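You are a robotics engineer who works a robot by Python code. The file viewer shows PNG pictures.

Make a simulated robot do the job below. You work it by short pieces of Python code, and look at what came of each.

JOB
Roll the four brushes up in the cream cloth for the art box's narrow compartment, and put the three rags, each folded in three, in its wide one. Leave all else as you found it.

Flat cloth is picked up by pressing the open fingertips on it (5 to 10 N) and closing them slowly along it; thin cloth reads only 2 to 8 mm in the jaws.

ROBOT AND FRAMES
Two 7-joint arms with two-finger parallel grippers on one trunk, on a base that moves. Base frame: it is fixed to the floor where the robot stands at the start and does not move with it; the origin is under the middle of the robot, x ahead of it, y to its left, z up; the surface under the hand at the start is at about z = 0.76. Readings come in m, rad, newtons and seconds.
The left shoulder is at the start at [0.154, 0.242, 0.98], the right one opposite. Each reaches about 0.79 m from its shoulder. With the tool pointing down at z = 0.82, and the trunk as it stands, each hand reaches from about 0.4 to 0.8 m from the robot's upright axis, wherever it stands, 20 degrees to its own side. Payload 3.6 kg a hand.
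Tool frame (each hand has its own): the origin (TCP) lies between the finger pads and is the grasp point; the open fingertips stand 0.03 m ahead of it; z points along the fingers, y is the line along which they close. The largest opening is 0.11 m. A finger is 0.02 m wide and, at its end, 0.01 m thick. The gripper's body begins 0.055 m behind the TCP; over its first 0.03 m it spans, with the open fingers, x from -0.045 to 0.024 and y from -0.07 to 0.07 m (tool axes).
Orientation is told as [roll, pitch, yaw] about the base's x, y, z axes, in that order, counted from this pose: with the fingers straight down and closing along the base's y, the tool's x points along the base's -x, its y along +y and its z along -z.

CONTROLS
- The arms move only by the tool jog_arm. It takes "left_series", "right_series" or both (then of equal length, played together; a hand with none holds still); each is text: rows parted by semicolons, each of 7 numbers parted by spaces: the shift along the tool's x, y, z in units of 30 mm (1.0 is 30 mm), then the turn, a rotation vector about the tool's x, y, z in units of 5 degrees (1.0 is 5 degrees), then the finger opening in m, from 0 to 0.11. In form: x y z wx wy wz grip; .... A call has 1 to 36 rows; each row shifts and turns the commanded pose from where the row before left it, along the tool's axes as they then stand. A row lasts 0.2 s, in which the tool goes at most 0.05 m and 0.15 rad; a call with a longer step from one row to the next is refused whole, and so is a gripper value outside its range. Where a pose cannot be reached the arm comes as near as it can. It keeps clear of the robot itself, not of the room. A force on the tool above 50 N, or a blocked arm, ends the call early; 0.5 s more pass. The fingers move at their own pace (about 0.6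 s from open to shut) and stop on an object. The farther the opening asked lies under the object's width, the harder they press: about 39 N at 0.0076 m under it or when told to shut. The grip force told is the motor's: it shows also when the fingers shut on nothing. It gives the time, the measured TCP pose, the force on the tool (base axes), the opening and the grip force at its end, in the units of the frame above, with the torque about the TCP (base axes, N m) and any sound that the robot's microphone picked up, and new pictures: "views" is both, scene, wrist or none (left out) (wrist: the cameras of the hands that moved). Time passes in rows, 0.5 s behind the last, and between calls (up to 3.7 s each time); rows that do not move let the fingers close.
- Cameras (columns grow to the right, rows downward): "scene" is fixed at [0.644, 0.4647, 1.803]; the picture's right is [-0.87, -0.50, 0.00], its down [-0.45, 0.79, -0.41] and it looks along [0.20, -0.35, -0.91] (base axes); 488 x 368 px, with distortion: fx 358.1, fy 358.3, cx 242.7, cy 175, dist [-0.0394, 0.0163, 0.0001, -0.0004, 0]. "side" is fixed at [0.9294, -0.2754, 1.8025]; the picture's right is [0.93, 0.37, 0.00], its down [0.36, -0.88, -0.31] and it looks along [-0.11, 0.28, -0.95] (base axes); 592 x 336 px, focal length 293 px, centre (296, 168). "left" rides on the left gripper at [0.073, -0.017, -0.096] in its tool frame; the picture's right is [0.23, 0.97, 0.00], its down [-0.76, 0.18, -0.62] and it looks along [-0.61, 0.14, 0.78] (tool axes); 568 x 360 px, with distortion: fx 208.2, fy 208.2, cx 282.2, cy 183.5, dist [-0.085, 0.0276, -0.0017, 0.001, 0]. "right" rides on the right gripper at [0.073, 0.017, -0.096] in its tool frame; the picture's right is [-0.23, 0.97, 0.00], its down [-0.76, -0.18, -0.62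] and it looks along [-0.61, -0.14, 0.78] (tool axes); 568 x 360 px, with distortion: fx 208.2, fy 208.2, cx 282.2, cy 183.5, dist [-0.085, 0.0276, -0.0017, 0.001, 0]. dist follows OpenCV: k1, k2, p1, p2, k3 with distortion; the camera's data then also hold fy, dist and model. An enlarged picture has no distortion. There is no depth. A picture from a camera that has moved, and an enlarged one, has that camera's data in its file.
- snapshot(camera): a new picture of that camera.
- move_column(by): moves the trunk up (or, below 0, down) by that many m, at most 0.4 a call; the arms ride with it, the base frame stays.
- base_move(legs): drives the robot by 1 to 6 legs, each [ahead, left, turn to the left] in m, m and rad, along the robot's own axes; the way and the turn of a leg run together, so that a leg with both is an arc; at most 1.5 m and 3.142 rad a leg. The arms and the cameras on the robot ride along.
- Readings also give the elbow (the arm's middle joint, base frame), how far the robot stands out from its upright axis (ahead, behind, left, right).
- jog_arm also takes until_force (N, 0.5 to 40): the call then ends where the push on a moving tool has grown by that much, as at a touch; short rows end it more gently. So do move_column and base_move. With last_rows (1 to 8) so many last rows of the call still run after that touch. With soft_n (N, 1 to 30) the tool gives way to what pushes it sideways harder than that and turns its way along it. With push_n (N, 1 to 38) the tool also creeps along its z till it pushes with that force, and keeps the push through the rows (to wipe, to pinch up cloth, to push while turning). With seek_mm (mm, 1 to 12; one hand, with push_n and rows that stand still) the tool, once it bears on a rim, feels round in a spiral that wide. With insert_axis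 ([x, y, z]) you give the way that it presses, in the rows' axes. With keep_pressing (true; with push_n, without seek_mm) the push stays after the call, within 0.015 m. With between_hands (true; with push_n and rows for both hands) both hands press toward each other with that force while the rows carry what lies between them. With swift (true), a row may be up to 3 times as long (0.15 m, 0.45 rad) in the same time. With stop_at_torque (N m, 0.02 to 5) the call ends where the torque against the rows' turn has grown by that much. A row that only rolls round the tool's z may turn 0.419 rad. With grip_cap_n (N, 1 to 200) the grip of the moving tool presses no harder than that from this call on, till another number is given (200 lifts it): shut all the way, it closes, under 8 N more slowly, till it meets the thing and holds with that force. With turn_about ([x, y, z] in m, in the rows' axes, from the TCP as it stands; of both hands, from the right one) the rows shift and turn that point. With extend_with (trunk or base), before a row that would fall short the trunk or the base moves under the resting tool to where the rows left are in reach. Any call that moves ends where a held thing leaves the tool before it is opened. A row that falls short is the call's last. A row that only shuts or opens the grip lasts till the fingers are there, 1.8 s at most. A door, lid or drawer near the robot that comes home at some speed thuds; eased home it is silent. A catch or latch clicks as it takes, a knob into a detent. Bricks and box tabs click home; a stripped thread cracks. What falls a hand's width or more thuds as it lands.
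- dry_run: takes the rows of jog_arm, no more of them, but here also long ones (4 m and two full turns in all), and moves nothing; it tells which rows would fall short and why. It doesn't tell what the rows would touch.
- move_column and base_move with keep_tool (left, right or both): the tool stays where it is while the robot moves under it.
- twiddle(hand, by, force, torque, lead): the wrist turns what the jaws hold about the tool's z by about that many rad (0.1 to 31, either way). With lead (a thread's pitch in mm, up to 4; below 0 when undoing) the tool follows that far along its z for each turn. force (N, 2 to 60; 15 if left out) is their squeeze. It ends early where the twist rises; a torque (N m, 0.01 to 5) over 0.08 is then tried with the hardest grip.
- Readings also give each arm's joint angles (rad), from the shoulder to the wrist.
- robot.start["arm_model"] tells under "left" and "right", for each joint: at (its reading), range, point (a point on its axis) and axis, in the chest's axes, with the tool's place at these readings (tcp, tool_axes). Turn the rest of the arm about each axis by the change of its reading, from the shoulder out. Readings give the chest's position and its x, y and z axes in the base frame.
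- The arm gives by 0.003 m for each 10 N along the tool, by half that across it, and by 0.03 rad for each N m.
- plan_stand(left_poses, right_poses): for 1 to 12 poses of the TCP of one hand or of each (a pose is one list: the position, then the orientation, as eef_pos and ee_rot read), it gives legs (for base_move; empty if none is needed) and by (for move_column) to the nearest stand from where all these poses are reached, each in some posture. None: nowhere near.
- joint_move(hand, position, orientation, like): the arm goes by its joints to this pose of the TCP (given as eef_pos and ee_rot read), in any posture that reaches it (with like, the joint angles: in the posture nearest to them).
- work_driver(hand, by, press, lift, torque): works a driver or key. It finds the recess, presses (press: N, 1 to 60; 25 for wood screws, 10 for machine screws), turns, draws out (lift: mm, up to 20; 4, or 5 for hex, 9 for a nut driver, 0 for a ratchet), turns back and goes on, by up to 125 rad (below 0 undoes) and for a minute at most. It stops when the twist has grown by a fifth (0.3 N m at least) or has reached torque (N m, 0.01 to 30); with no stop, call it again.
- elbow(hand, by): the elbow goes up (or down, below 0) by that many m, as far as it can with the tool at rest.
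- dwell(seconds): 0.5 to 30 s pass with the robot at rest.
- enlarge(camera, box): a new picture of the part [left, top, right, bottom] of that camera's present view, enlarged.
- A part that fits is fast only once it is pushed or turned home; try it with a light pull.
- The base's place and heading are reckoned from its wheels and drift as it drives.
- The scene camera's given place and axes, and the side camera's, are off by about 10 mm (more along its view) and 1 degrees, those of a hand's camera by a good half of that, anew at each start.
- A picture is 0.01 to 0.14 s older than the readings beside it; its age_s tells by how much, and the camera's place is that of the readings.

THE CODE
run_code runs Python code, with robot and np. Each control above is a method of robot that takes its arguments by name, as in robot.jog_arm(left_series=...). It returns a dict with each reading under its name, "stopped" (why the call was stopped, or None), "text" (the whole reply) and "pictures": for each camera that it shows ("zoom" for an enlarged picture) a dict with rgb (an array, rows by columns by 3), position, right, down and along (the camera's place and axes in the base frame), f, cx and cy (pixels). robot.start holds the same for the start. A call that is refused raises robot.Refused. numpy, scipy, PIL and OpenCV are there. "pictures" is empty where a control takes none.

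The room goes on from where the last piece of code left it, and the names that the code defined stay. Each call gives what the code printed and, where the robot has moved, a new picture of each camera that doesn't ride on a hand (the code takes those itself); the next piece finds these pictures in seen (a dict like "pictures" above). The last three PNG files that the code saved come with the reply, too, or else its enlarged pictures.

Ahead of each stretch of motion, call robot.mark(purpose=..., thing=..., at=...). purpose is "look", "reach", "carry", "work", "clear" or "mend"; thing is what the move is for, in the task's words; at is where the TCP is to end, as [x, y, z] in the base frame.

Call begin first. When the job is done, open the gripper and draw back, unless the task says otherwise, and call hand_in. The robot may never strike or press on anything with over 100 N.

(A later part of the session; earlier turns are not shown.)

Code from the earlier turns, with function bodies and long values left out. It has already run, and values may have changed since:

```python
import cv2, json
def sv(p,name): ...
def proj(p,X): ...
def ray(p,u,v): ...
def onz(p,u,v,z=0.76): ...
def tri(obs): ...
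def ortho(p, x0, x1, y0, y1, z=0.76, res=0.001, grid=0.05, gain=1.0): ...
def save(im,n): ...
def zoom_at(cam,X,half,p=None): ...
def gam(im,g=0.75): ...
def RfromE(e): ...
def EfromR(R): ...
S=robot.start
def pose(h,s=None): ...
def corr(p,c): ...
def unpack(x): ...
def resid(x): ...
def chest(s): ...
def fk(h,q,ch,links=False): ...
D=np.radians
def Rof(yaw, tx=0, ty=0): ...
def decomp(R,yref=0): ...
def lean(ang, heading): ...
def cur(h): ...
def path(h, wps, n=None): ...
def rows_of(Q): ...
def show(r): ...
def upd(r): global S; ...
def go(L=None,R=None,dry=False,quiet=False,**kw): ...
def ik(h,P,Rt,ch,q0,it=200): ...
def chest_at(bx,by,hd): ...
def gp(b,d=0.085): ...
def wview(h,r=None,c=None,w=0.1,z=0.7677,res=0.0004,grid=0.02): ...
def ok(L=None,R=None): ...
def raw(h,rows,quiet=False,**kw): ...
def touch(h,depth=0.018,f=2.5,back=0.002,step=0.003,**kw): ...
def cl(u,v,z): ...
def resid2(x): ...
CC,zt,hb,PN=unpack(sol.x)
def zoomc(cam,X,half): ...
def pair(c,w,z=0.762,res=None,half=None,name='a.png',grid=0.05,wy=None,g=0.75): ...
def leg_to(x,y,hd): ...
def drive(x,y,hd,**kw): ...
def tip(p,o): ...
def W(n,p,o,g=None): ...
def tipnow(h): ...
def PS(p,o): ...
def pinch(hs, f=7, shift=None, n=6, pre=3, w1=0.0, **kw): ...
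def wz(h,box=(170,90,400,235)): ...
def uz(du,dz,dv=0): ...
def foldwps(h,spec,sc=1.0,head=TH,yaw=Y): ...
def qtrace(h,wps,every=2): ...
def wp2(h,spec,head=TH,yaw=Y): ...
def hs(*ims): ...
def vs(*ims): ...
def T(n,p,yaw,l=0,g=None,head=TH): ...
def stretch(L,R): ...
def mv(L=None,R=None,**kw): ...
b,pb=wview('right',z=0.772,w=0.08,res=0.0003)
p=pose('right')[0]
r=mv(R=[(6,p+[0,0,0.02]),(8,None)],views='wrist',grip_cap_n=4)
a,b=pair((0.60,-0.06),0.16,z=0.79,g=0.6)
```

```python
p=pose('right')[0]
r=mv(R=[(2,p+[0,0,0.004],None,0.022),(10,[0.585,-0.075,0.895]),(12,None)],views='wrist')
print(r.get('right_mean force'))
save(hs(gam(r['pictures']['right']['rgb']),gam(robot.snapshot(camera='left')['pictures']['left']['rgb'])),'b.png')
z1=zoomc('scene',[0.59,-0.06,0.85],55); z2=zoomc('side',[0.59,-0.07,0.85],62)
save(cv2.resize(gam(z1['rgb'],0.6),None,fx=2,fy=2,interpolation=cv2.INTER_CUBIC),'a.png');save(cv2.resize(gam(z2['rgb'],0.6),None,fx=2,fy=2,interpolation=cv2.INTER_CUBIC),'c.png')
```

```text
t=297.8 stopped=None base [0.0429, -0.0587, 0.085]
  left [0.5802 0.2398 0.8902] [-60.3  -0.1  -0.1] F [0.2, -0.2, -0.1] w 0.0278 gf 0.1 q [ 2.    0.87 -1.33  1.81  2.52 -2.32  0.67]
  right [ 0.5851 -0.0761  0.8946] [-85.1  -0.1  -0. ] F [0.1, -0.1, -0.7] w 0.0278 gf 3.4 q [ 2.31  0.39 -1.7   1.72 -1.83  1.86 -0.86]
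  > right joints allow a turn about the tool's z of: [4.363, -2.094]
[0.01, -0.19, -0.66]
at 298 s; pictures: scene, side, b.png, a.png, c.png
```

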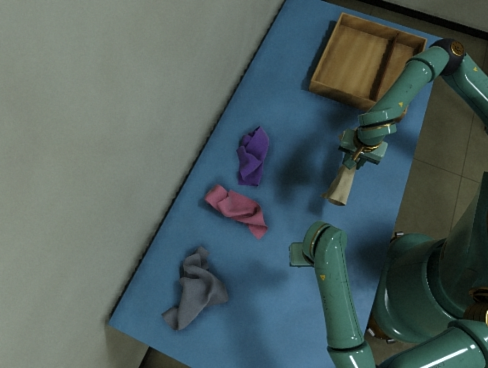

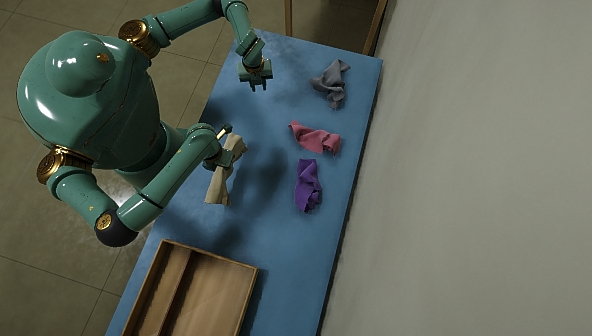

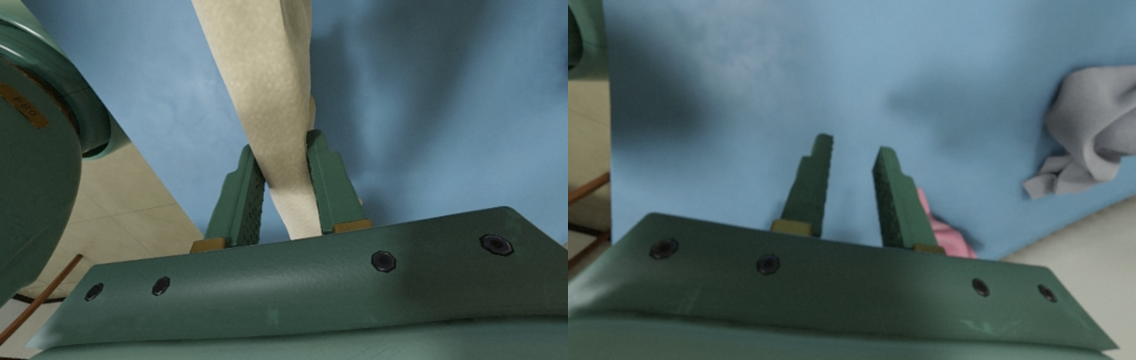

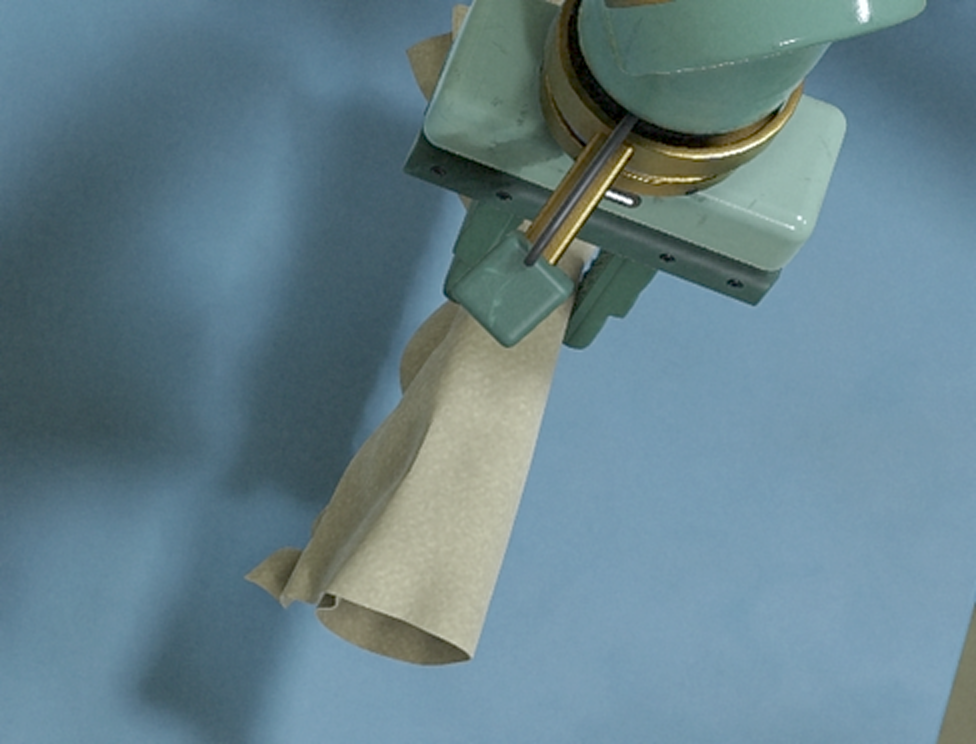

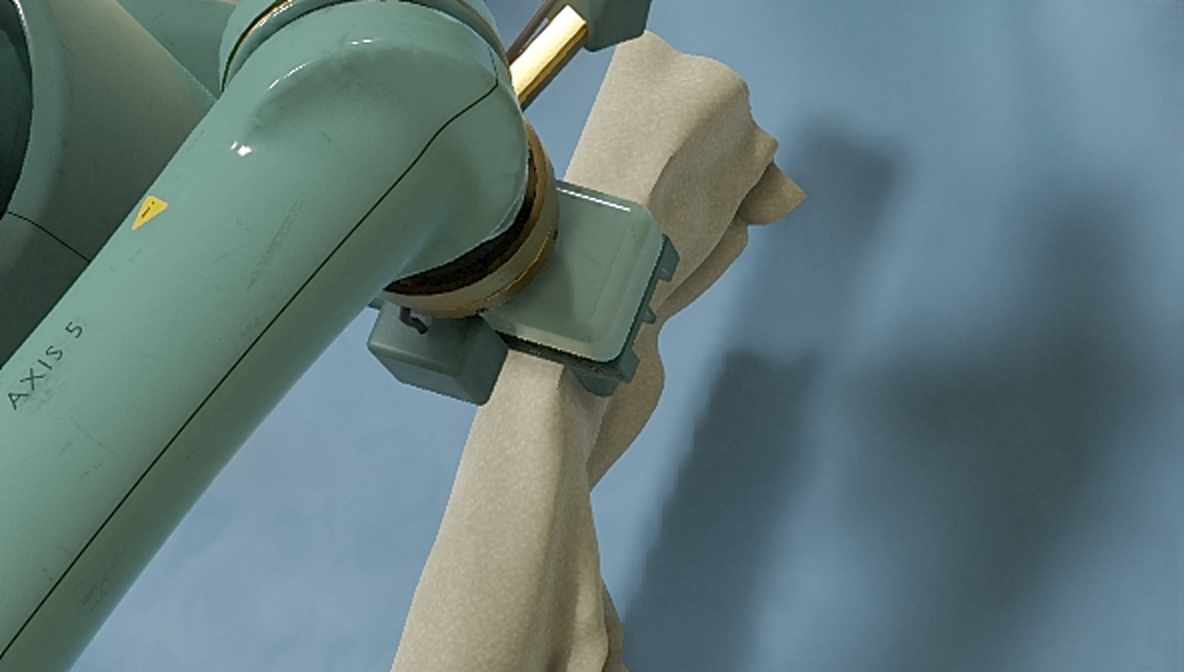

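```python
print(tri([(z1,247/2,577/2),(z2,805/2,197/2)]), tipnow('right'))
BH=95.5-90
bu=np.array([np.cos(D(BH)),np.sin(D(BH))]); bv=np.array([-bu[1],bu[0]])
for n in ('bNL','bNR','bFL','bFR'): print(n,PN[n],PN[n][:2]@bu,PN[n][:2]@bv)
print('div',[ (np.array(p)@bu) for p in ([0.602,-0.364],[0.633,-0.692])])
def bx(u,v,z): return np.r_[u*bu+v*bv,z]
R=[T(5,[0.57,-0.17,0.905],-85),T(14,bx(0.43,-0.57,0.905),-84.5),T(19,bx(0.42,-0.588,0.85),-84.5)]
qtrace('right',R,4)
r=mv(R=R,views='wrist')
b,pb=wview('right',c=(0.55,-0.53),z=0.821,w=0.2,res=0.0007); save(hs(b,gam(pb['rgb'])),'b.png')
a,b=pair((0.56,-0.53),0.2,z=0.818,g=0.6)
```

```text
(array([0.6237, 0.0261, 0.8023]), [0.00028181527061162364, 0.00028181527061154005]) [ 0.5851 -0.0762  0.8646]
bNL [ 0.4961 -0.3688  0.818 ] 0.45846859172467086 -0.4146598407406349
bNR [ 0.5296 -0.719   0.818 ] 0.45824276030677624 -0.7664026674399488
bFL [ 0.8248 -0.3348  0.818 ] 0.7889119628794724 -0.4123606983502525
bFR [ 0.856  -0.6885  0.818 ] 0.7860262170729219 -0.7673410688029826
div [np.float64(0.5643406574996802), np.float64(0.5637605328224292)]
right 0 [ 2.31  0.39 -1.71  1.72 -1.83  1.85 -0.86] 0.0 0.0
right 4 [ 2.41  0.6  -1.71  1.85 -1.8   1.93 -0.97] 0.0 0.0
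right 8 [ 2.57  1.06 -1.84  2.08 -1.87  2.06 -1.27] 0.0001 0.0
right 12 [ 2.94  1.59 -2.07  2.02 -2.53  2.73 -2.27] 0.0 0.0
right 16 [ 2.48  1.72 -1.63  1.96 -2.65  2.75 -2.51] 0.0 0.0
right 19 [ 2.54  1.79 -1.78  1.99 -2.57  2.57 -2.4 ] 0.0001 0.0
t=300.9 stopped=stopped in row 10 (right hand): the held thing left the tool; the commanded pose is now the measured one base [0.0429, -0.0586, 0.085]
  left [0.5802 0.2403 0.89  ] [-60.3  -0.1  -0.1] F [0.1, -0.3, 0.0] w 0.0278 gf 0.0 q [ 2.    0.87 -1.33  1.81  2.52 -2.32  0.67]
  right [ 0.5283 -0.3596  0.9348] [-84.4   0.4   0.1] F [0.0, 0.3, -0.2] w 0.0232 gf 0.0 q [ 2.67  1.27 -1.91  2.1  -1.99  2.21 -1.53]
  > right joints allow a turn about the tool's z of: [4.887, -1.396] | stopped in row 10 (right hand): the held thing left the tool; the commanded pose is now the measured one
Traceback (most recent call last):
  File "code84", line 10, in <module>
    r=mv(R=R,views='wrist')
  File "code70", line 22, in mv
    if 'until_force' not in kw: raise RuntimeError('stopped: '+str(r['stopped']))
                                ^^^^^^^^^^^^^^^^^^^^^^^^^^^^^^^^^^^^^^^^^^^^^^^^^
RuntimeError: stopped: stopped in row 10 (right hand): the held thing left the tool; the commanded pose is now the measured one
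at 301 s; pictures: scene, side
```

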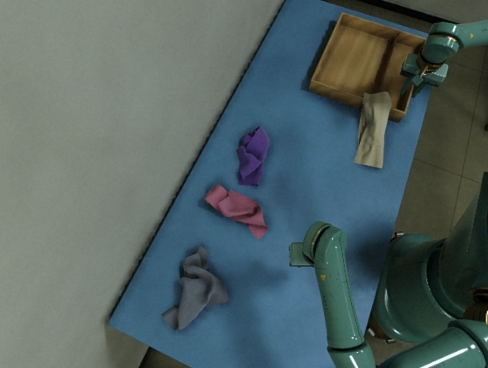

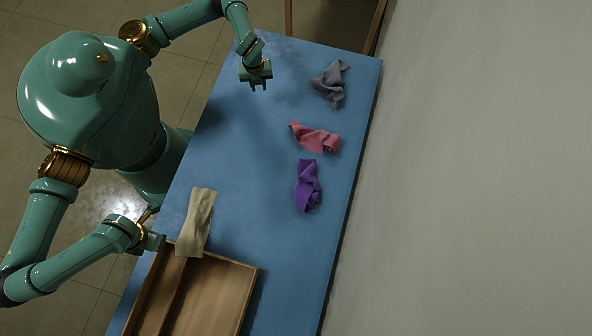

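```python
a,b=pair((0.56,-0.29),0.17,z=0.79,g=0.6)
z1=zoomc('scene',[0.56,-0.28,0.79],55); z2=zoomc('side',[0.56,-0.28,0.79],70)
save(cv2.resize(gam(z1['rgb'],0.6),None,fx=2,fy=2,interpolation=cv2.INTER_CUBIC),'b.png');save(cv2.resize(hs(gam(z2['rgb'],0.6),gam(robot.snapshot(camera='right')['pictures']['right']['rgb'])),None,fx=1.3,fy=1.3,interpolation=cv2.INTER_CUBIC),'c.png')
```

```text
at 302 s; pictures: a.png, b.png, c.png
```

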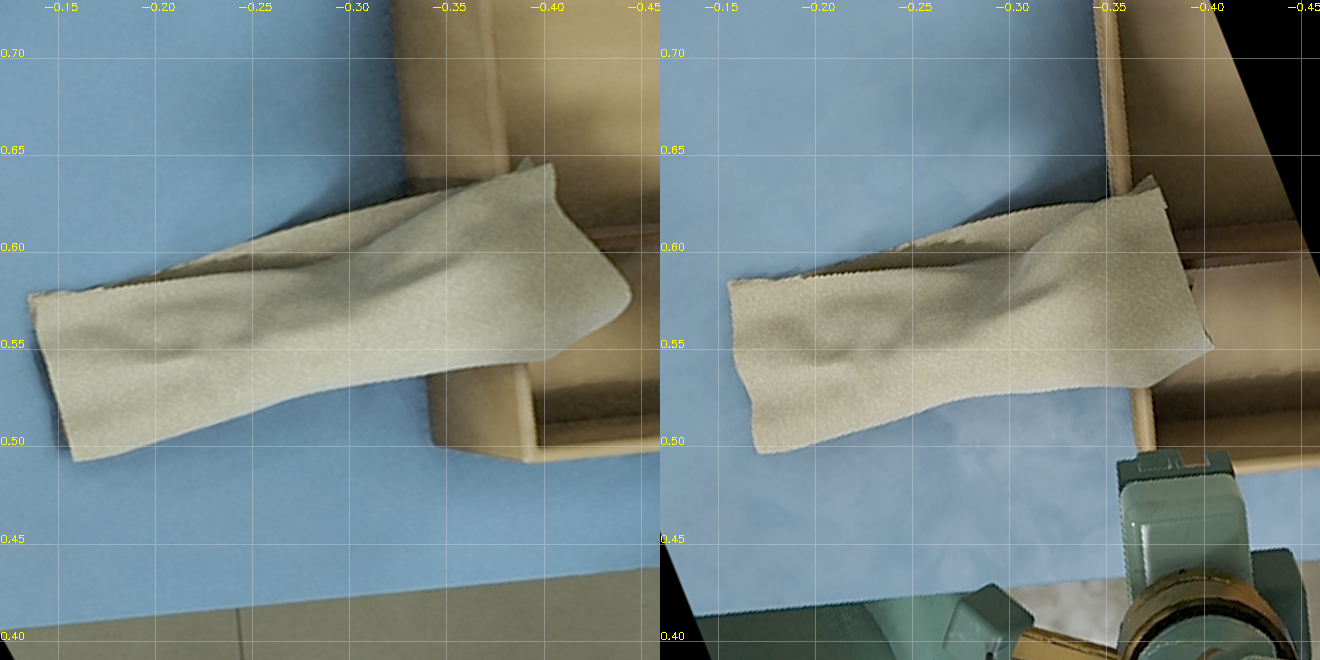

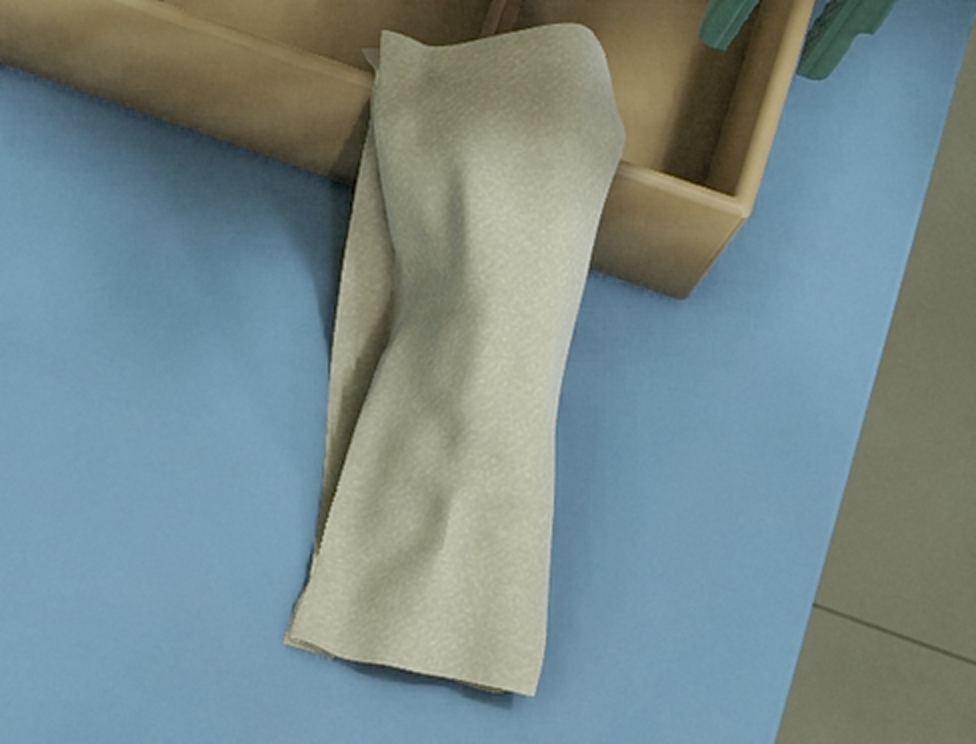

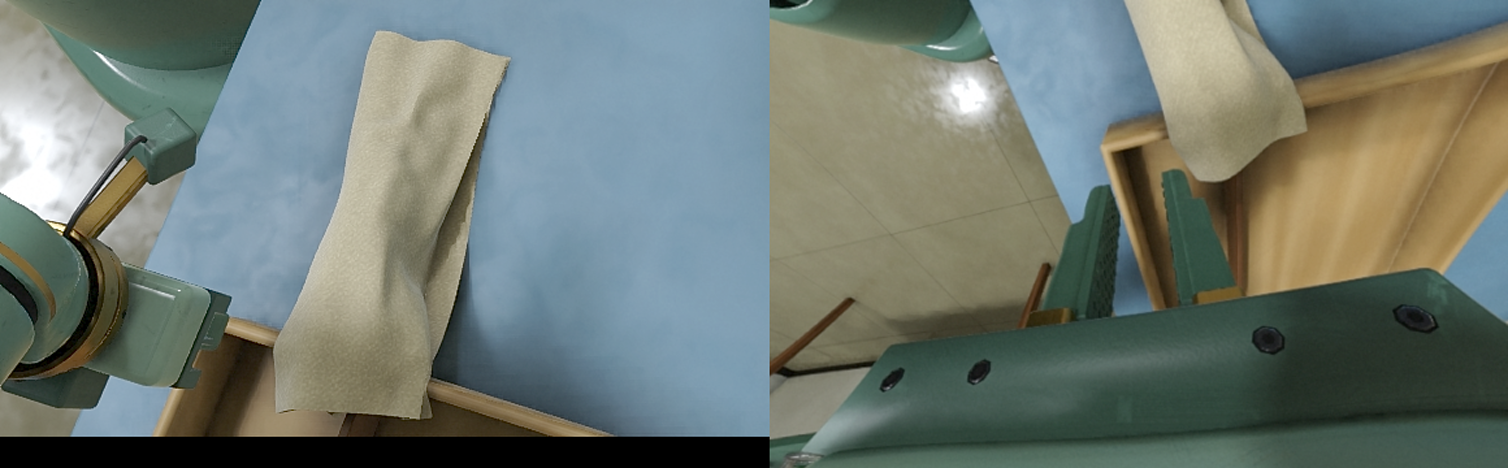

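```python
k=1.3
print('left near',tri([(z1,537/2,693/2),(z2,377/k,32/k)]))
print('left far',tri([(z1,286/2,641/2),(z2,510/k,58/k)]))
print('right far',tri([(z1,384/2,32/2),(z2,419/k,417/k)]))
print('right near',tri([(z1,590/2,26/2),(z2,278/k,413/k)]))
print('near@rim',tri([(z1,623/2,135/2),(z2,274/k,345/k)]))
print('box corner',onz(z1,750/2,212/2,0.818))
for st in [(0.043,-0.059,4.9),(0.04,-0.2,4.9),(0.04,-0.28,4.9)]:
    q=np.array(S['right_joint angles'])
    for p_,o_ in [([0.55,-0.28,0.78],(-80,*lean(18,-80))),([0.53,-0.33,0.89],(-84,0,0)),(bx(0.43,-0.585,0.89),(-84.5,0,0)),(bx(0.42,-0.588,0.835),(-84.5,0,0)),(bx(0.51,-0.588,0.775),(-84.5,0,0))]:
        q,e1,e2=ik('right',tip(p_,o_),Rof(*o_),chest_at(*st),q); print(st,np.round(q,2),round(e1,3),round(e2,3))
```

```text
left near (array([ 0.4892, -0.17  ,  0.7719]), [0.0008703899710617446, 0.0008703899710617619])
left far (array([ 0.5758, -0.1518,  0.7611]), [0.0004160410452096683, 0.0004160410452096166])
right far (array([ 0.6442, -0.3718,  0.8267]), [0.0003881619034317942, 0.000388161903431819])
right near (array([ 0.5759, -0.3969,  0.8461]), [0.002754880257632638, 0.0027548802576327354])
near@rim (array([ 0.5489, -0.3663,  0.8332]), [0.0010706277947046456, 0.0010706277947045019])
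box corner [ 0.4953 -0.3688  0.818 ]
(0.043, -0.059, 4.9) [ 2.35  0.84 -2.    2.19 -2.19  1.97 -1.02] 0.0 0.0
(0.043, -0.059, 4.9) [ 2.63  1.2  -1.89  2.14 -1.93  2.12 -1.39] 0.0 0.0
(0.043, -0.059, 4.9) [ 2.55  1.7  -1.66  1.93 -2.76  2.86 -2.62] 0.0 0.0
(0.043, -0.059, 4.9) [ 2.67  1.82 -1.9   2.01 -2.63  2.61 -2.43] 0.0 0.0
(0.043, -0.059, 4.9) [ 2.86  1.54 -2.45  1.76 -2.17  1.94 -2.  ] 0.0 0.0
(0.04, -0.2, 4.9) [ 2.27  0.38 -1.89  1.94 -2.05  1.94 -0.8 ] 0.0 0.0
(0.04, -0.2, 4.9) [ 2.43  0.78 -1.67  2.08 -1.82  1.97 -0.94] 0.0 0.0
(0.04, -0.2, 4.9) [ 2.72  1.48 -1.89  2.22 -2.15  2.41 -1.72] 0.0 0.0
(0.04, -0.2, 4.9) [ 2.62  1.58 -1.94  2.32 -2.18  2.24 -1.62] 0.0 0.0
(0.04, -0.2, 4.9) [ 2.44  1.32 -2.07  2.03 -2.05  1.8  -1.47] 0.0 0.0
(0.04, -0.28, 4.9) [ 2.25  0.12 -1.87  1.72 -1.99  1.95 -0.78] 0.0 0.0
(0.04, -0.28, 4.9) [ 2.37  0.53 -1.61  1.96 -1.81  1.94 -0.79] 0.0 0.001
(0.04, -0.28, 4.9) [ 2.57  1.26 -1.75  2.29 -1.92  2.18 -1.29] 0.0 0.0
(0.04, -0.28, 4.9) [ 2.46  1.33 -1.81  2.4  -1.99  2.04 -1.2 ] 0.0 0.0
(0.04, -0.28, 4.9) [ 2.26  1.14 -1.89  2.1  -2.03  1.78 -1.2 ] 0.0 0.0
at 302 s; pictures: none, as the robot has not moved
```

```python
robot.mark(purpose='mend',thing='roll of brushes',at=[0.553,-0.275,0.812])
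r=drive(0.035,-0.22,5,keep_tool='right')
oG=(-73,*lean(16.5,-73))
gd=np.array([0.553,-0.281,0.787]); nz=Rof(*oG)[:,2]
r=mv(R=[W(9,gd-0.055*nz,oG,0.07)],views='wrist')
b,pb=wview('right',c=(0.56,-0.31),z=0.80,w=0.12,res=0.0004); b2,pb=wview('right',c=(0.56,-0.40),z=0.821,w=0.12,res=0.0004); save(hs(b,b2),'b.png'); sv(pb,'c.png')
a,b=pair((0.56,-0.29),0.17,z=0.80,g=0.6)
```

```text
t=305.4 stopped=None base [0.0395, -0.2138, 0.09]
  left [0.5718 0.085  0.89  ] [-60.1  -0.1  -0.1] F [0.1, -0.2, -0.3] w 0.0278 gf 0.1 q [ 2.    0.87 -1.33  1.81  2.52 -2.32  0.67]
  right [ 0.5288 -0.3547  0.9349] [-84.4   0.3   0.3] F [0.0, 0.1, -0.3] w 0.0232 gf 0.0 q [ 2.47  0.8  -1.71  2.06 -1.78  1.97 -0.99]
t=307.7 stopped=None base [0.0395, -0.2137, 0.09]
  left [0.5718 0.0848 0.8902] [-60.1  -0.1  -0.1] F [0.3, -0.3, -0.2] w 0.0278 gf 0.1 q [ 2.    0.87 -1.33  1.81  2.52 -2.32  0.67]
  right [ 0.5463 -0.2581  0.8682] [-73.1 -15.9  -4.8] F [-0.1, 0.1, -0.3] w 0.0683 gf 0.1 q [ 2.39  0.32 -1.85  1.87 -1.94  1.96 -0.96]
  > right joints allow a turn about the tool's z of: [4.538, -2.094]
at 308 s; pictures: scene, side, b.png, c.png, a.png
```

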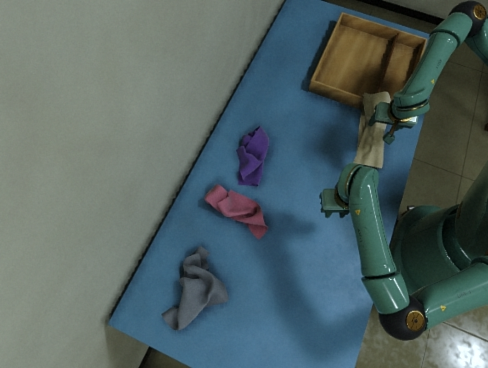

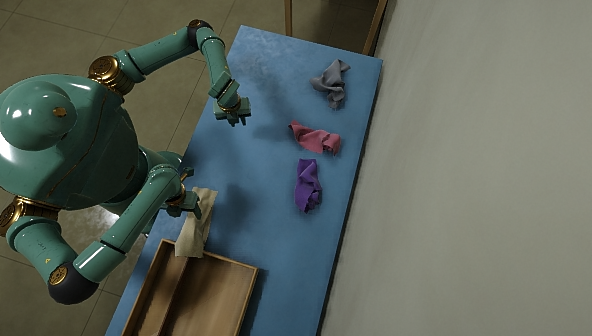

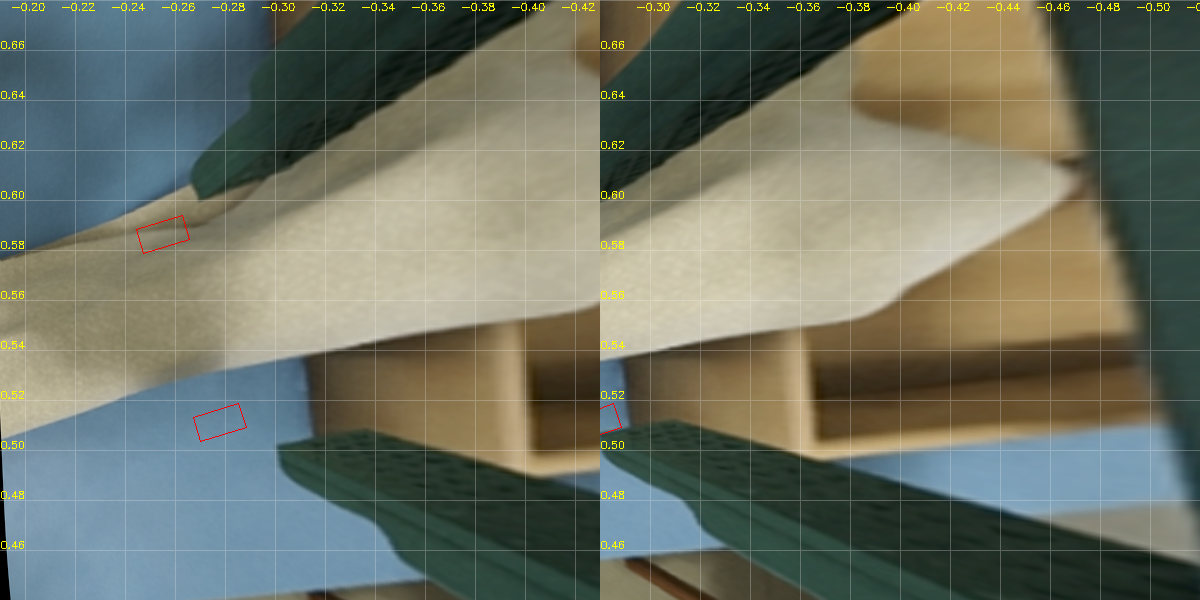

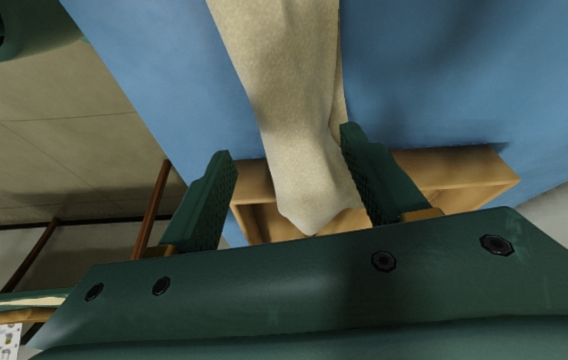

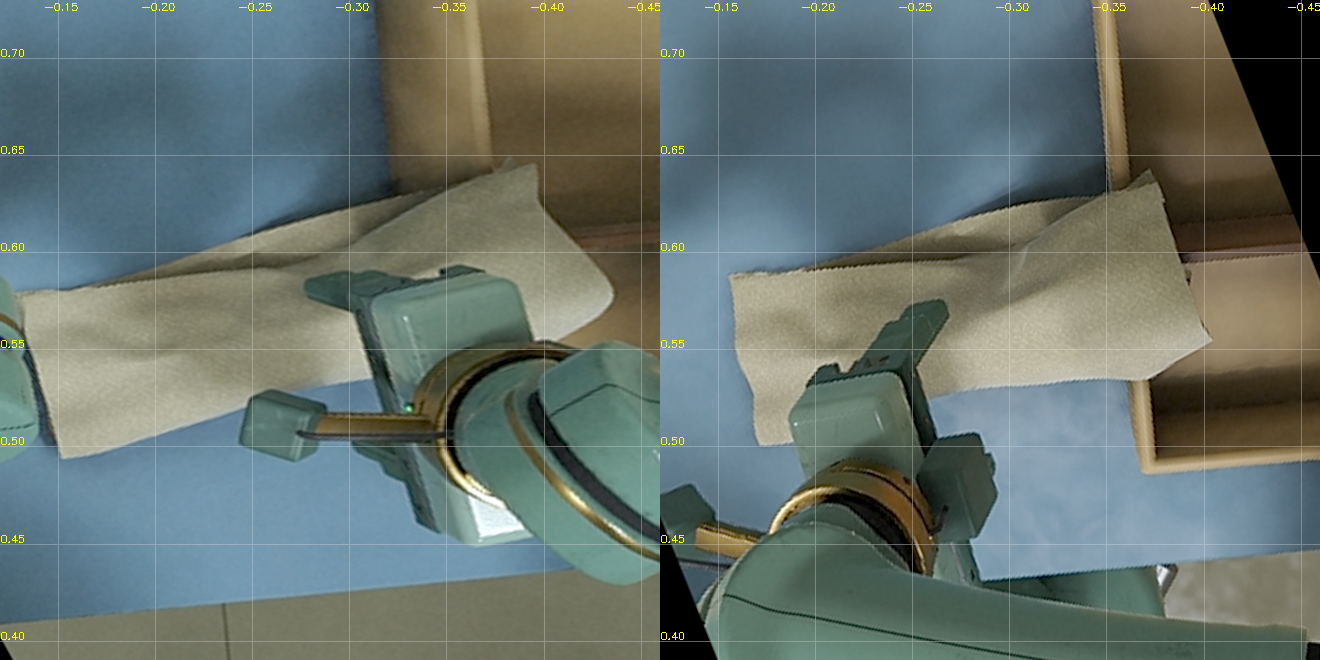

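```python
gd=np.array([0.555,-0.281,0.787])
r=mv(R=[W(7,gd,oG,0.07)])
r=raw('right',[[0,0.0001*(-1)**i,0,0,0,0,w] for i,w in enumerate((0.06,0.05,0.04,0.03,0.02,0.010,0.010,0.010,0.010,0.010))],grip_cap_n=5,views='wrist')
save(hs(gam(r['pictures']['right']['rgb'])),'c.png')
oB=(-84.5,0,0)
R=[W(4,gd-0.04*nz,(-75,*lean(9,-73))),W(9,[0.51,-0.35,0.876],(-81,0,0)),W(17,bx(0.436,-0.572,0.872),oB),W(21,bx(0.430,-0.589,0.837),oB),W(25,bx(0.497,-0.589,0.833),oB),W(29,bx(0.507,-0.589,0.786),oB),W(32,bx(0.513,-0.589,0.778),oB)]
assert S['right_grasp_force']>2 and S['right_gripper_width']>0.013
robot.mark(purpose='carry',thing='roll of brushes',at=list(R[-1][1]))
try:
    r=mv(R=R,views='wrist')
finally:
    save(hs(gam(robot.snapshot(camera='right')['pictures']['right']['rgb'])),'b.png')
    a,b=pair((0.58,-0.53),0.2,z=0.785,g=0.6)
```

```text
t=309.3 stopped=None base [0.0395, -0.2137, 0.09]
  left [0.5718 0.0849 0.8902] [-60.1  -0.1  -0.1] F [0.2, -0.2, 0.0] w 0.0278 gf 0.1 q [ 2.    0.87 -1.33  1.81  2.52 -2.32  0.67]
  right [ 0.5522 -0.2728  0.8156] [-73.1 -15.9  -4.8] F [0.0, 0.2, 0.0] w 0.0683 gf 0.0 q [ 2.29  0.35 -1.91  1.91 -2.02  1.87 -0.89]
  > right joints allow a turn about the tool's z of: [4.363, -2.094]
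t=313.2 stopped=None base [0.0395, -0.2137, 0.09]
  left [0.5718 0.0849 0.8902] [-60.1  -0.1  -0.1] F [0.2, -0.2, -0.1] w 0.0278 gf 0.0 q [ 2.    0.87 -1.33  1.81  2.52 -2.32  0.67]
  right [ 0.5523 -0.2723  0.8162] [-73.1 -15.7  -4.8] F [0.0, -0.1, -0.1] w 0.0394 gf 4.2 q [ 2.29  0.35 -1.91  1.91 -2.01  1.87 -0.89]
  > right joints allow a turn about the tool's z of: [4.363, -2.094]
t=319.9 stopped=None base [0.0395, -0.2137, 0.09]
  left [0.5717 0.0847 0.8902] [-60.1  -0.1  -0.1] F [0.2, -0.2, -0.2] w 0.0278 gf 0.0 q [ 2.    0.87 -1.33  1.81  2.52 -2.32  0.67]
  right [ 0.5676 -0.5372  0.8078] [-84.5   0.1  -0.1] F [0.1, 0.0, -0.7] w 0.0389 gf 3.4 q [ 2.33  1.28 -1.97  2.01 -2.05  1.8  -1.44]
  > right joints allow a turn about the tool's z of: [4.538, -1.571]
at 320 s; pictures: scene, side, c.png, b.png, a.png
```

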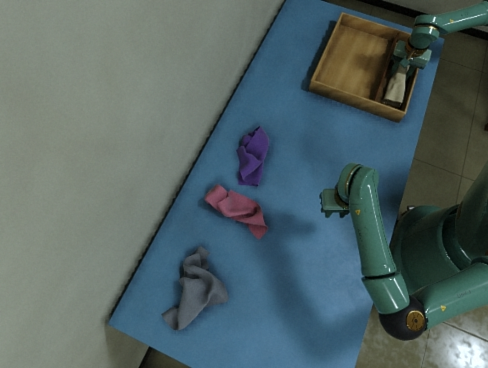

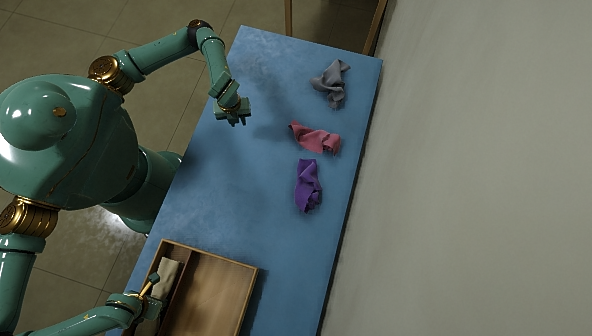

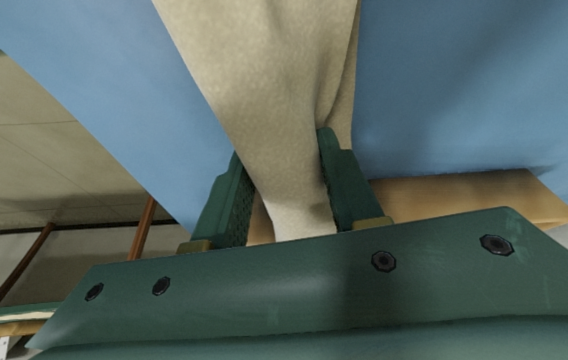

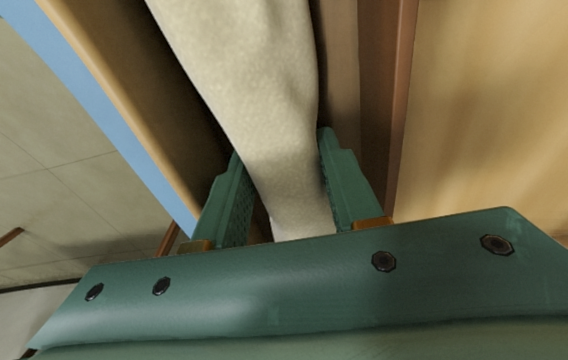

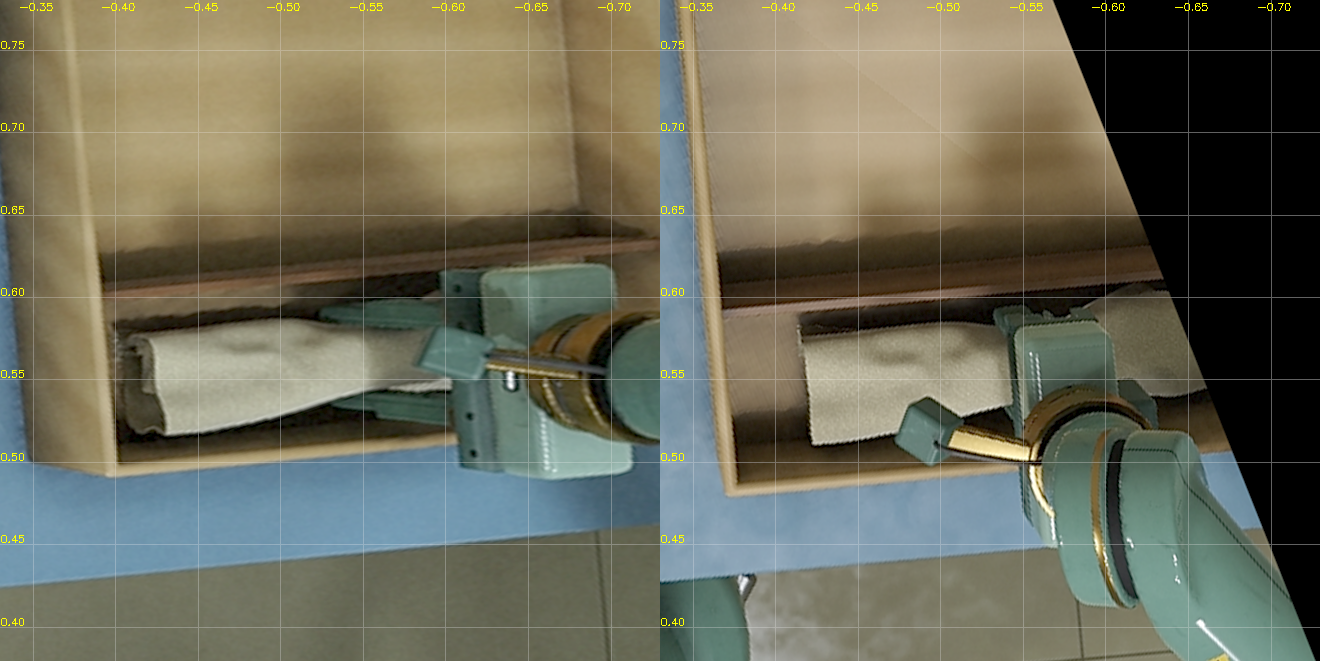

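```python
print(pose('right'), pose('left'))
print({k:v for k,v in S.items() if k not in ('pictures','text')}.keys())
import inspect
pair((0.62,-0.52),0.5,z=0.80)
p=robot.snapshot(camera='right')['pictures']['right']
sv(p,'b.png')
```

```text
(array([ 0.5676, -0.5372,  0.8078]), array([[-0.0956,  0.9954,  0.0018],
       [ 0.9954,  0.0956,  0.0022],
       [ 0.002 ,  0.002 , -1.    ]])) (array([0.5717, 0.0847, 0.8902]), array([[-0.4984,  0.8669,  0.001 ],
       [ 0.8669,  0.4984, -0.0017],
       [-0.002 , -0.    , -1.    ]]))
dict_keys(['stopped', 'time_s', 'left_eef_pos', 'left_ee_rot', 'left_contact_force', 'left_moment', 'left_gripper_width', 'left_grasp_force', 'left_joint angles', 'left_elbow', 'right_eef_pos', 'right_ee_rot', 'right_contact_force', 'right_moment', 'right_gripper_width', 'right_grasp_force', 'right_joint angles', 'right_elbow', 'trunk travel left (down, up)', 'robot x, y, heading', 'stands out', 'chest position', 'chest axes', 'arm_model', 'right hand out of reach, approached as far as the arm can', "left joints allow a turn about the tool's z of", "right joints allow a turn about the tool's z of", 'stopped in row 7 (left hand)', 'a touch in row 2; it went on from row 7', 'a touch in row 4; it went on from row 7', 'left_mean force', 'right_mean force', 'a touch in row 5; it went on from row 6', 'a touch in row 4; it went on from row 6', 'a touch in row 4; it went on from row 5', 'stopped in row 2 (left hand)', 'stopped in row 5 (left hand)', 'right_still pressing with', 'a touch in row 6; it went on from row 7', 'left_still pressing with', 'a touch in row 5; it went on from row 7', 'stopped in row 10 (right hand)'])
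at 320 s; pictures: a.png, b.png
```

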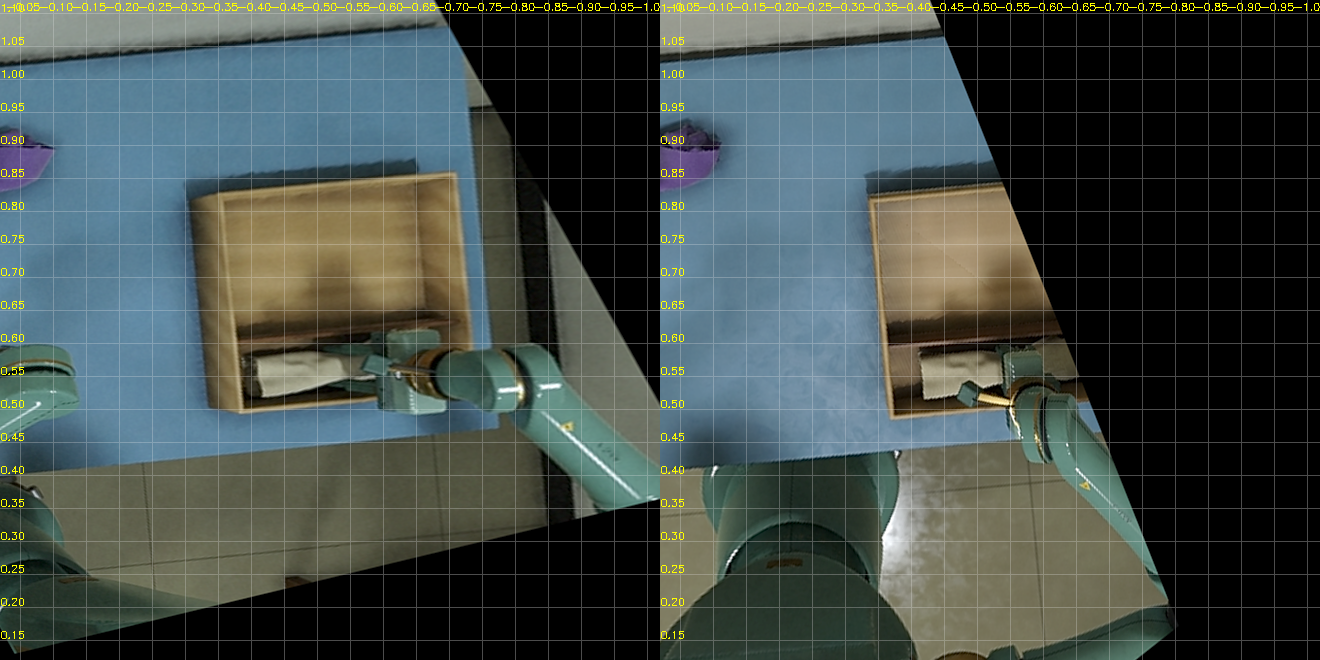

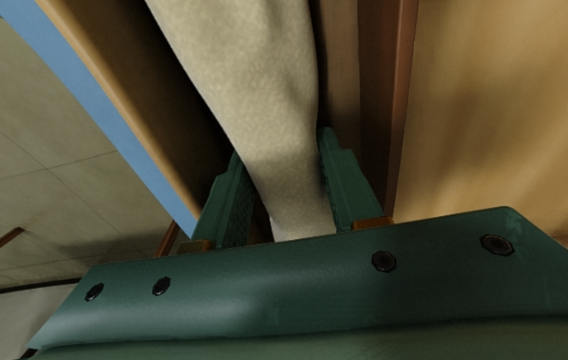

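```python
P,R=pose('right')
robot.mark(purpose='carry',thing='roll of brushes in the cream cloth',at=[P[0],P[1],P[2]-0.005])
r=raw('right',[[0,0,0.0025,0,0,0,0.010],[0,0,0.0025,0,0,0,0.010],[0,0,0,0,0,0,0.010]],until_force=2.5)
robot.mark(purpose='clear',thing='roll of brushes in the cream cloth',at=[P[0],P[1],0.90])
r=raw('right',[[0,0,0,0,0,0,0.050],[0,0,0,0,0,0,0.050],[0,0,-0.006,0,0,0,0.050],[0,0,-0.01,0,0,0,0.050]],views='wrist',grip_cap_n=200)
sv(r['pictures']['right'],'b.png')
pair((0.56,-0.54),0.2,z=0.785)
```

```text
t=320.7 stopped=None base [0.0395, -0.2137, 0.09]
  left [0.5717 0.0847 0.8903] [-60.1  -0.1  -0.1] F [0.2, -0.2, 0.0] w 0.0278 gf 0.0 q [ 2.    0.87 -1.33  1.81  2.52 -2.32  0.67]
  right [ 0.5681 -0.538   0.8036] [-84.5   0.1  -0.1] F [0.2, -0.2, -0.6] w 0.0389 gf 2.6 q [ 2.32  1.28 -1.97  2.01 -2.06  1.79 -1.43]
  > right joints allow a turn about the tool's z of: [4.538, -1.571]
t=322.2 stopped=None base [0.0395, -0.2137, 0.09]
  left [0.5717 0.0848 0.8902] [-60.1  -0.1  -0.1] F [0.1, -0.3, 0.0] w 0.0278 gf 0.0 q [ 2.    0.87 -1.33  1.81  2.52 -2.32  0.67]
  right [ 0.5677 -0.5371  0.8195] [-84.4   0.1  -0.2] F [-0.2, 0.0, -0.3] w 0.05 gf 0.1 q [ 2.35  1.28 -1.96  2.01 -2.05  1.84 -1.45]
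  > right joints allow a turn about the tool's z of: [4.538, -1.571]
at 322 s; pictures: scene, side, b.png, a.png
```

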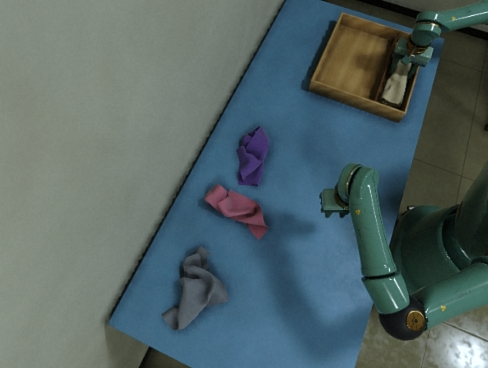

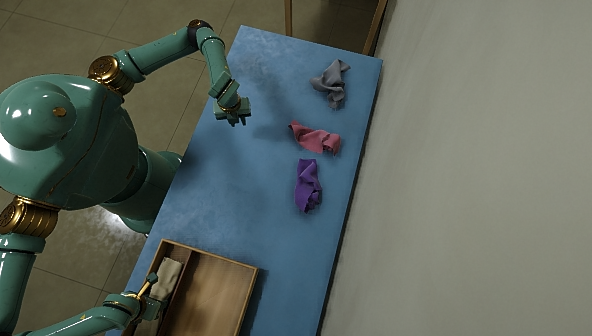

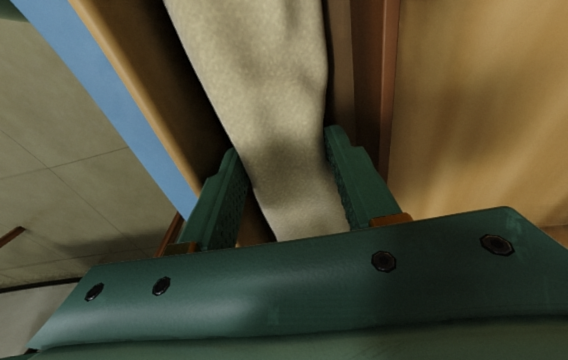

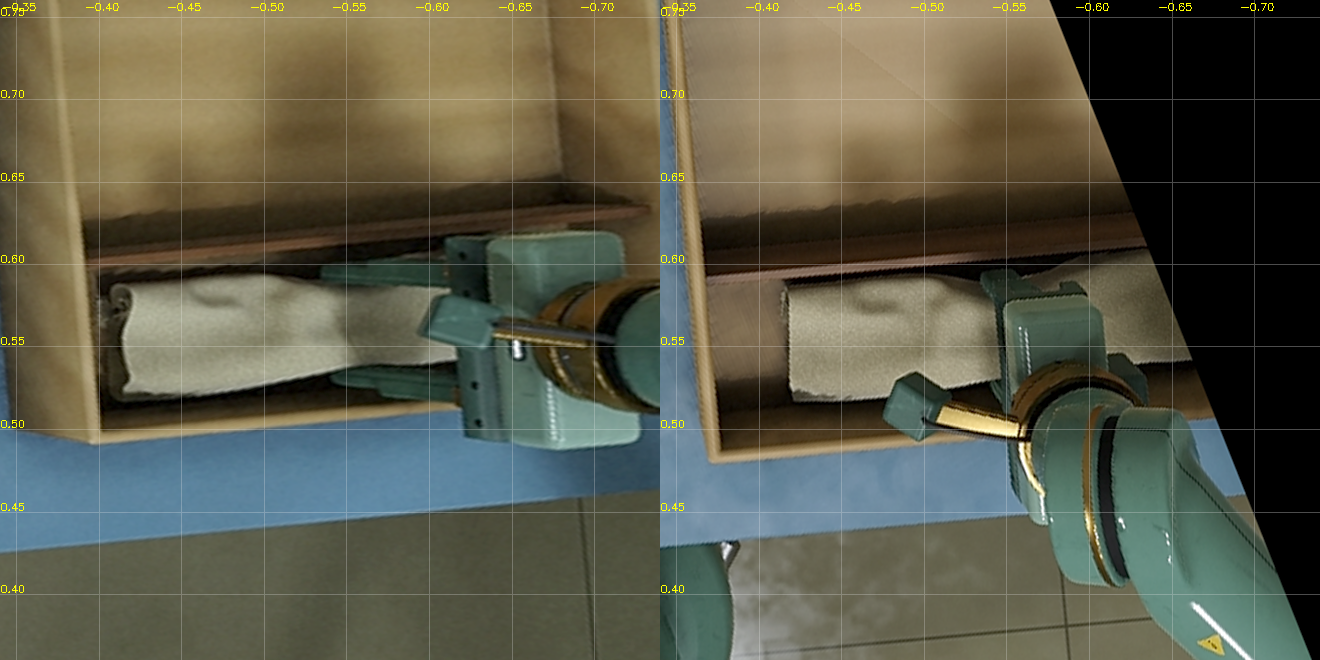

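```python
P,R=pose('right')
r=mv(R=[(3,P+[0,0,0.03],None,0.052),(7,P+[0,0.0,0.115],None,0.052)],views='wrist')
sv(r['pictures']['right'],'b.png')
pair((0.56,-0.54),0.2,z=0.785)
```

```text
t=324.2 stopped=None base [0.0395, -0.2137, 0.09]
  left [0.5719 0.0847 0.89  ] [-60.1  -0.1  -0.1] F [-0.1, -0.1, 0.1] w 0.0278 gf 0.0 q [ 2.    0.87 -1.33  1.81  2.52 -2.32  0.67]
  right [ 0.5679 -0.537   0.9334] [-84.3  -0.1  -0.1] F [0.1, -0.1, -0.2] w 0.05 gf 0.1 q [ 2.63  1.21 -1.94  1.91 -2.03  2.18 -1.66]
  > right joints allow a turn about the tool's z of: [5.061, -1.396]
at 324 s; pictures: scene, side, b.png, a.png
```

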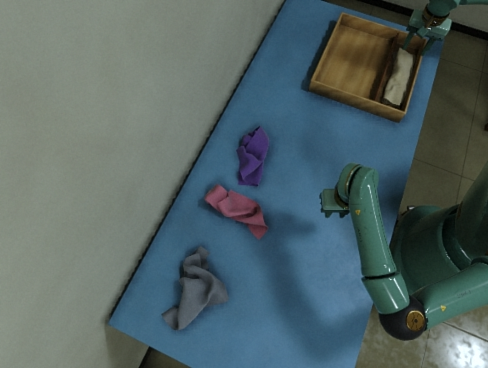

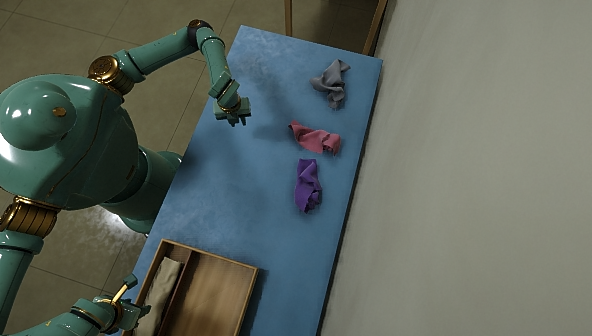

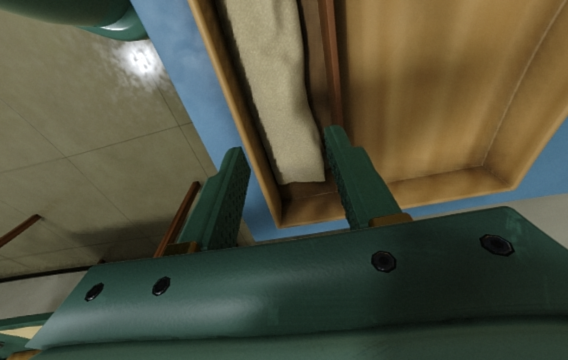

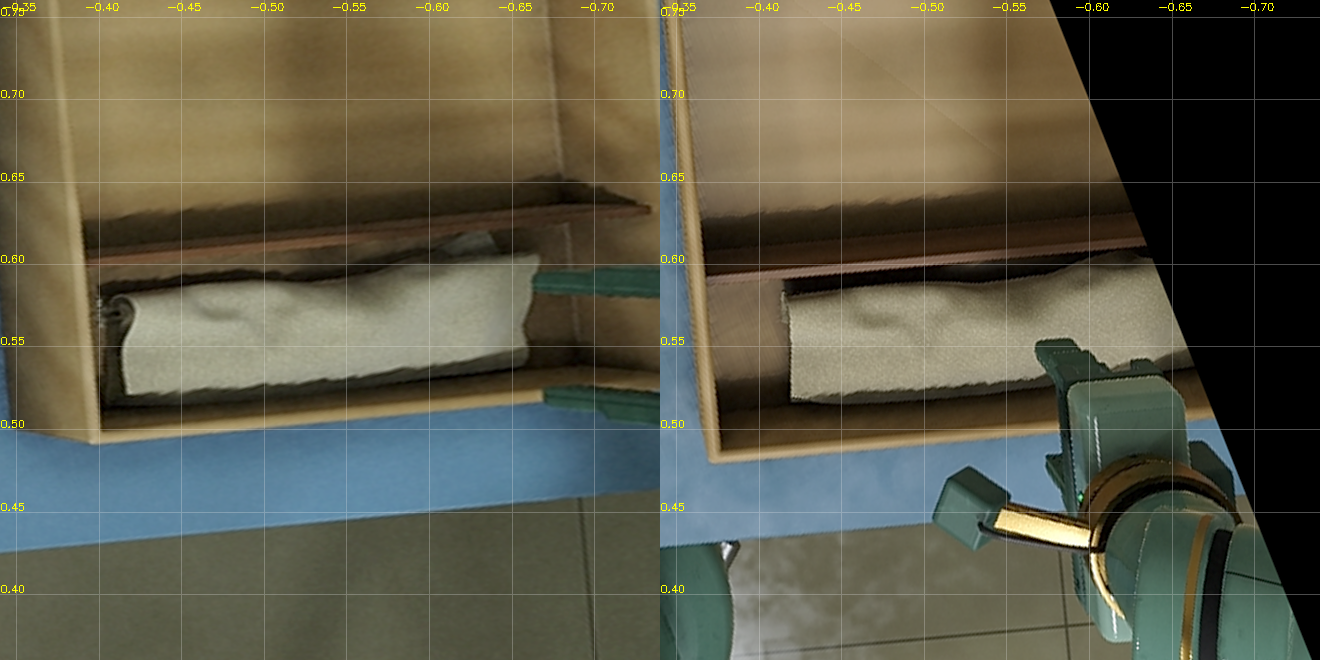

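```python
a=zoomc('scene',[0.56,-0.54,0.785],45); b=zoomc('scene',[0.555,-0.42,0.785],22); c=zoomc('side',[0.555,-0.45,0.785],30)
def rs(im,h=600): return cv2.resize(im,(int(im.shape[1]*h/im.shape[0]),h),interpolation=cv2.INTER_CUBIC)
save(gam(hs([rs(a['rgb']),rs(b['rgb']),rs(c['rgb'])]) if False else np.hstack([rs(a['rgb']),rs(b['rgb']),rs(c['rgb'])]),0.65),'b.png')
pair((0.84,0.2),0.2,wy=0.4,z=0.762,res=0.001)
```

```text
at 324 s; pictures: a.png
```

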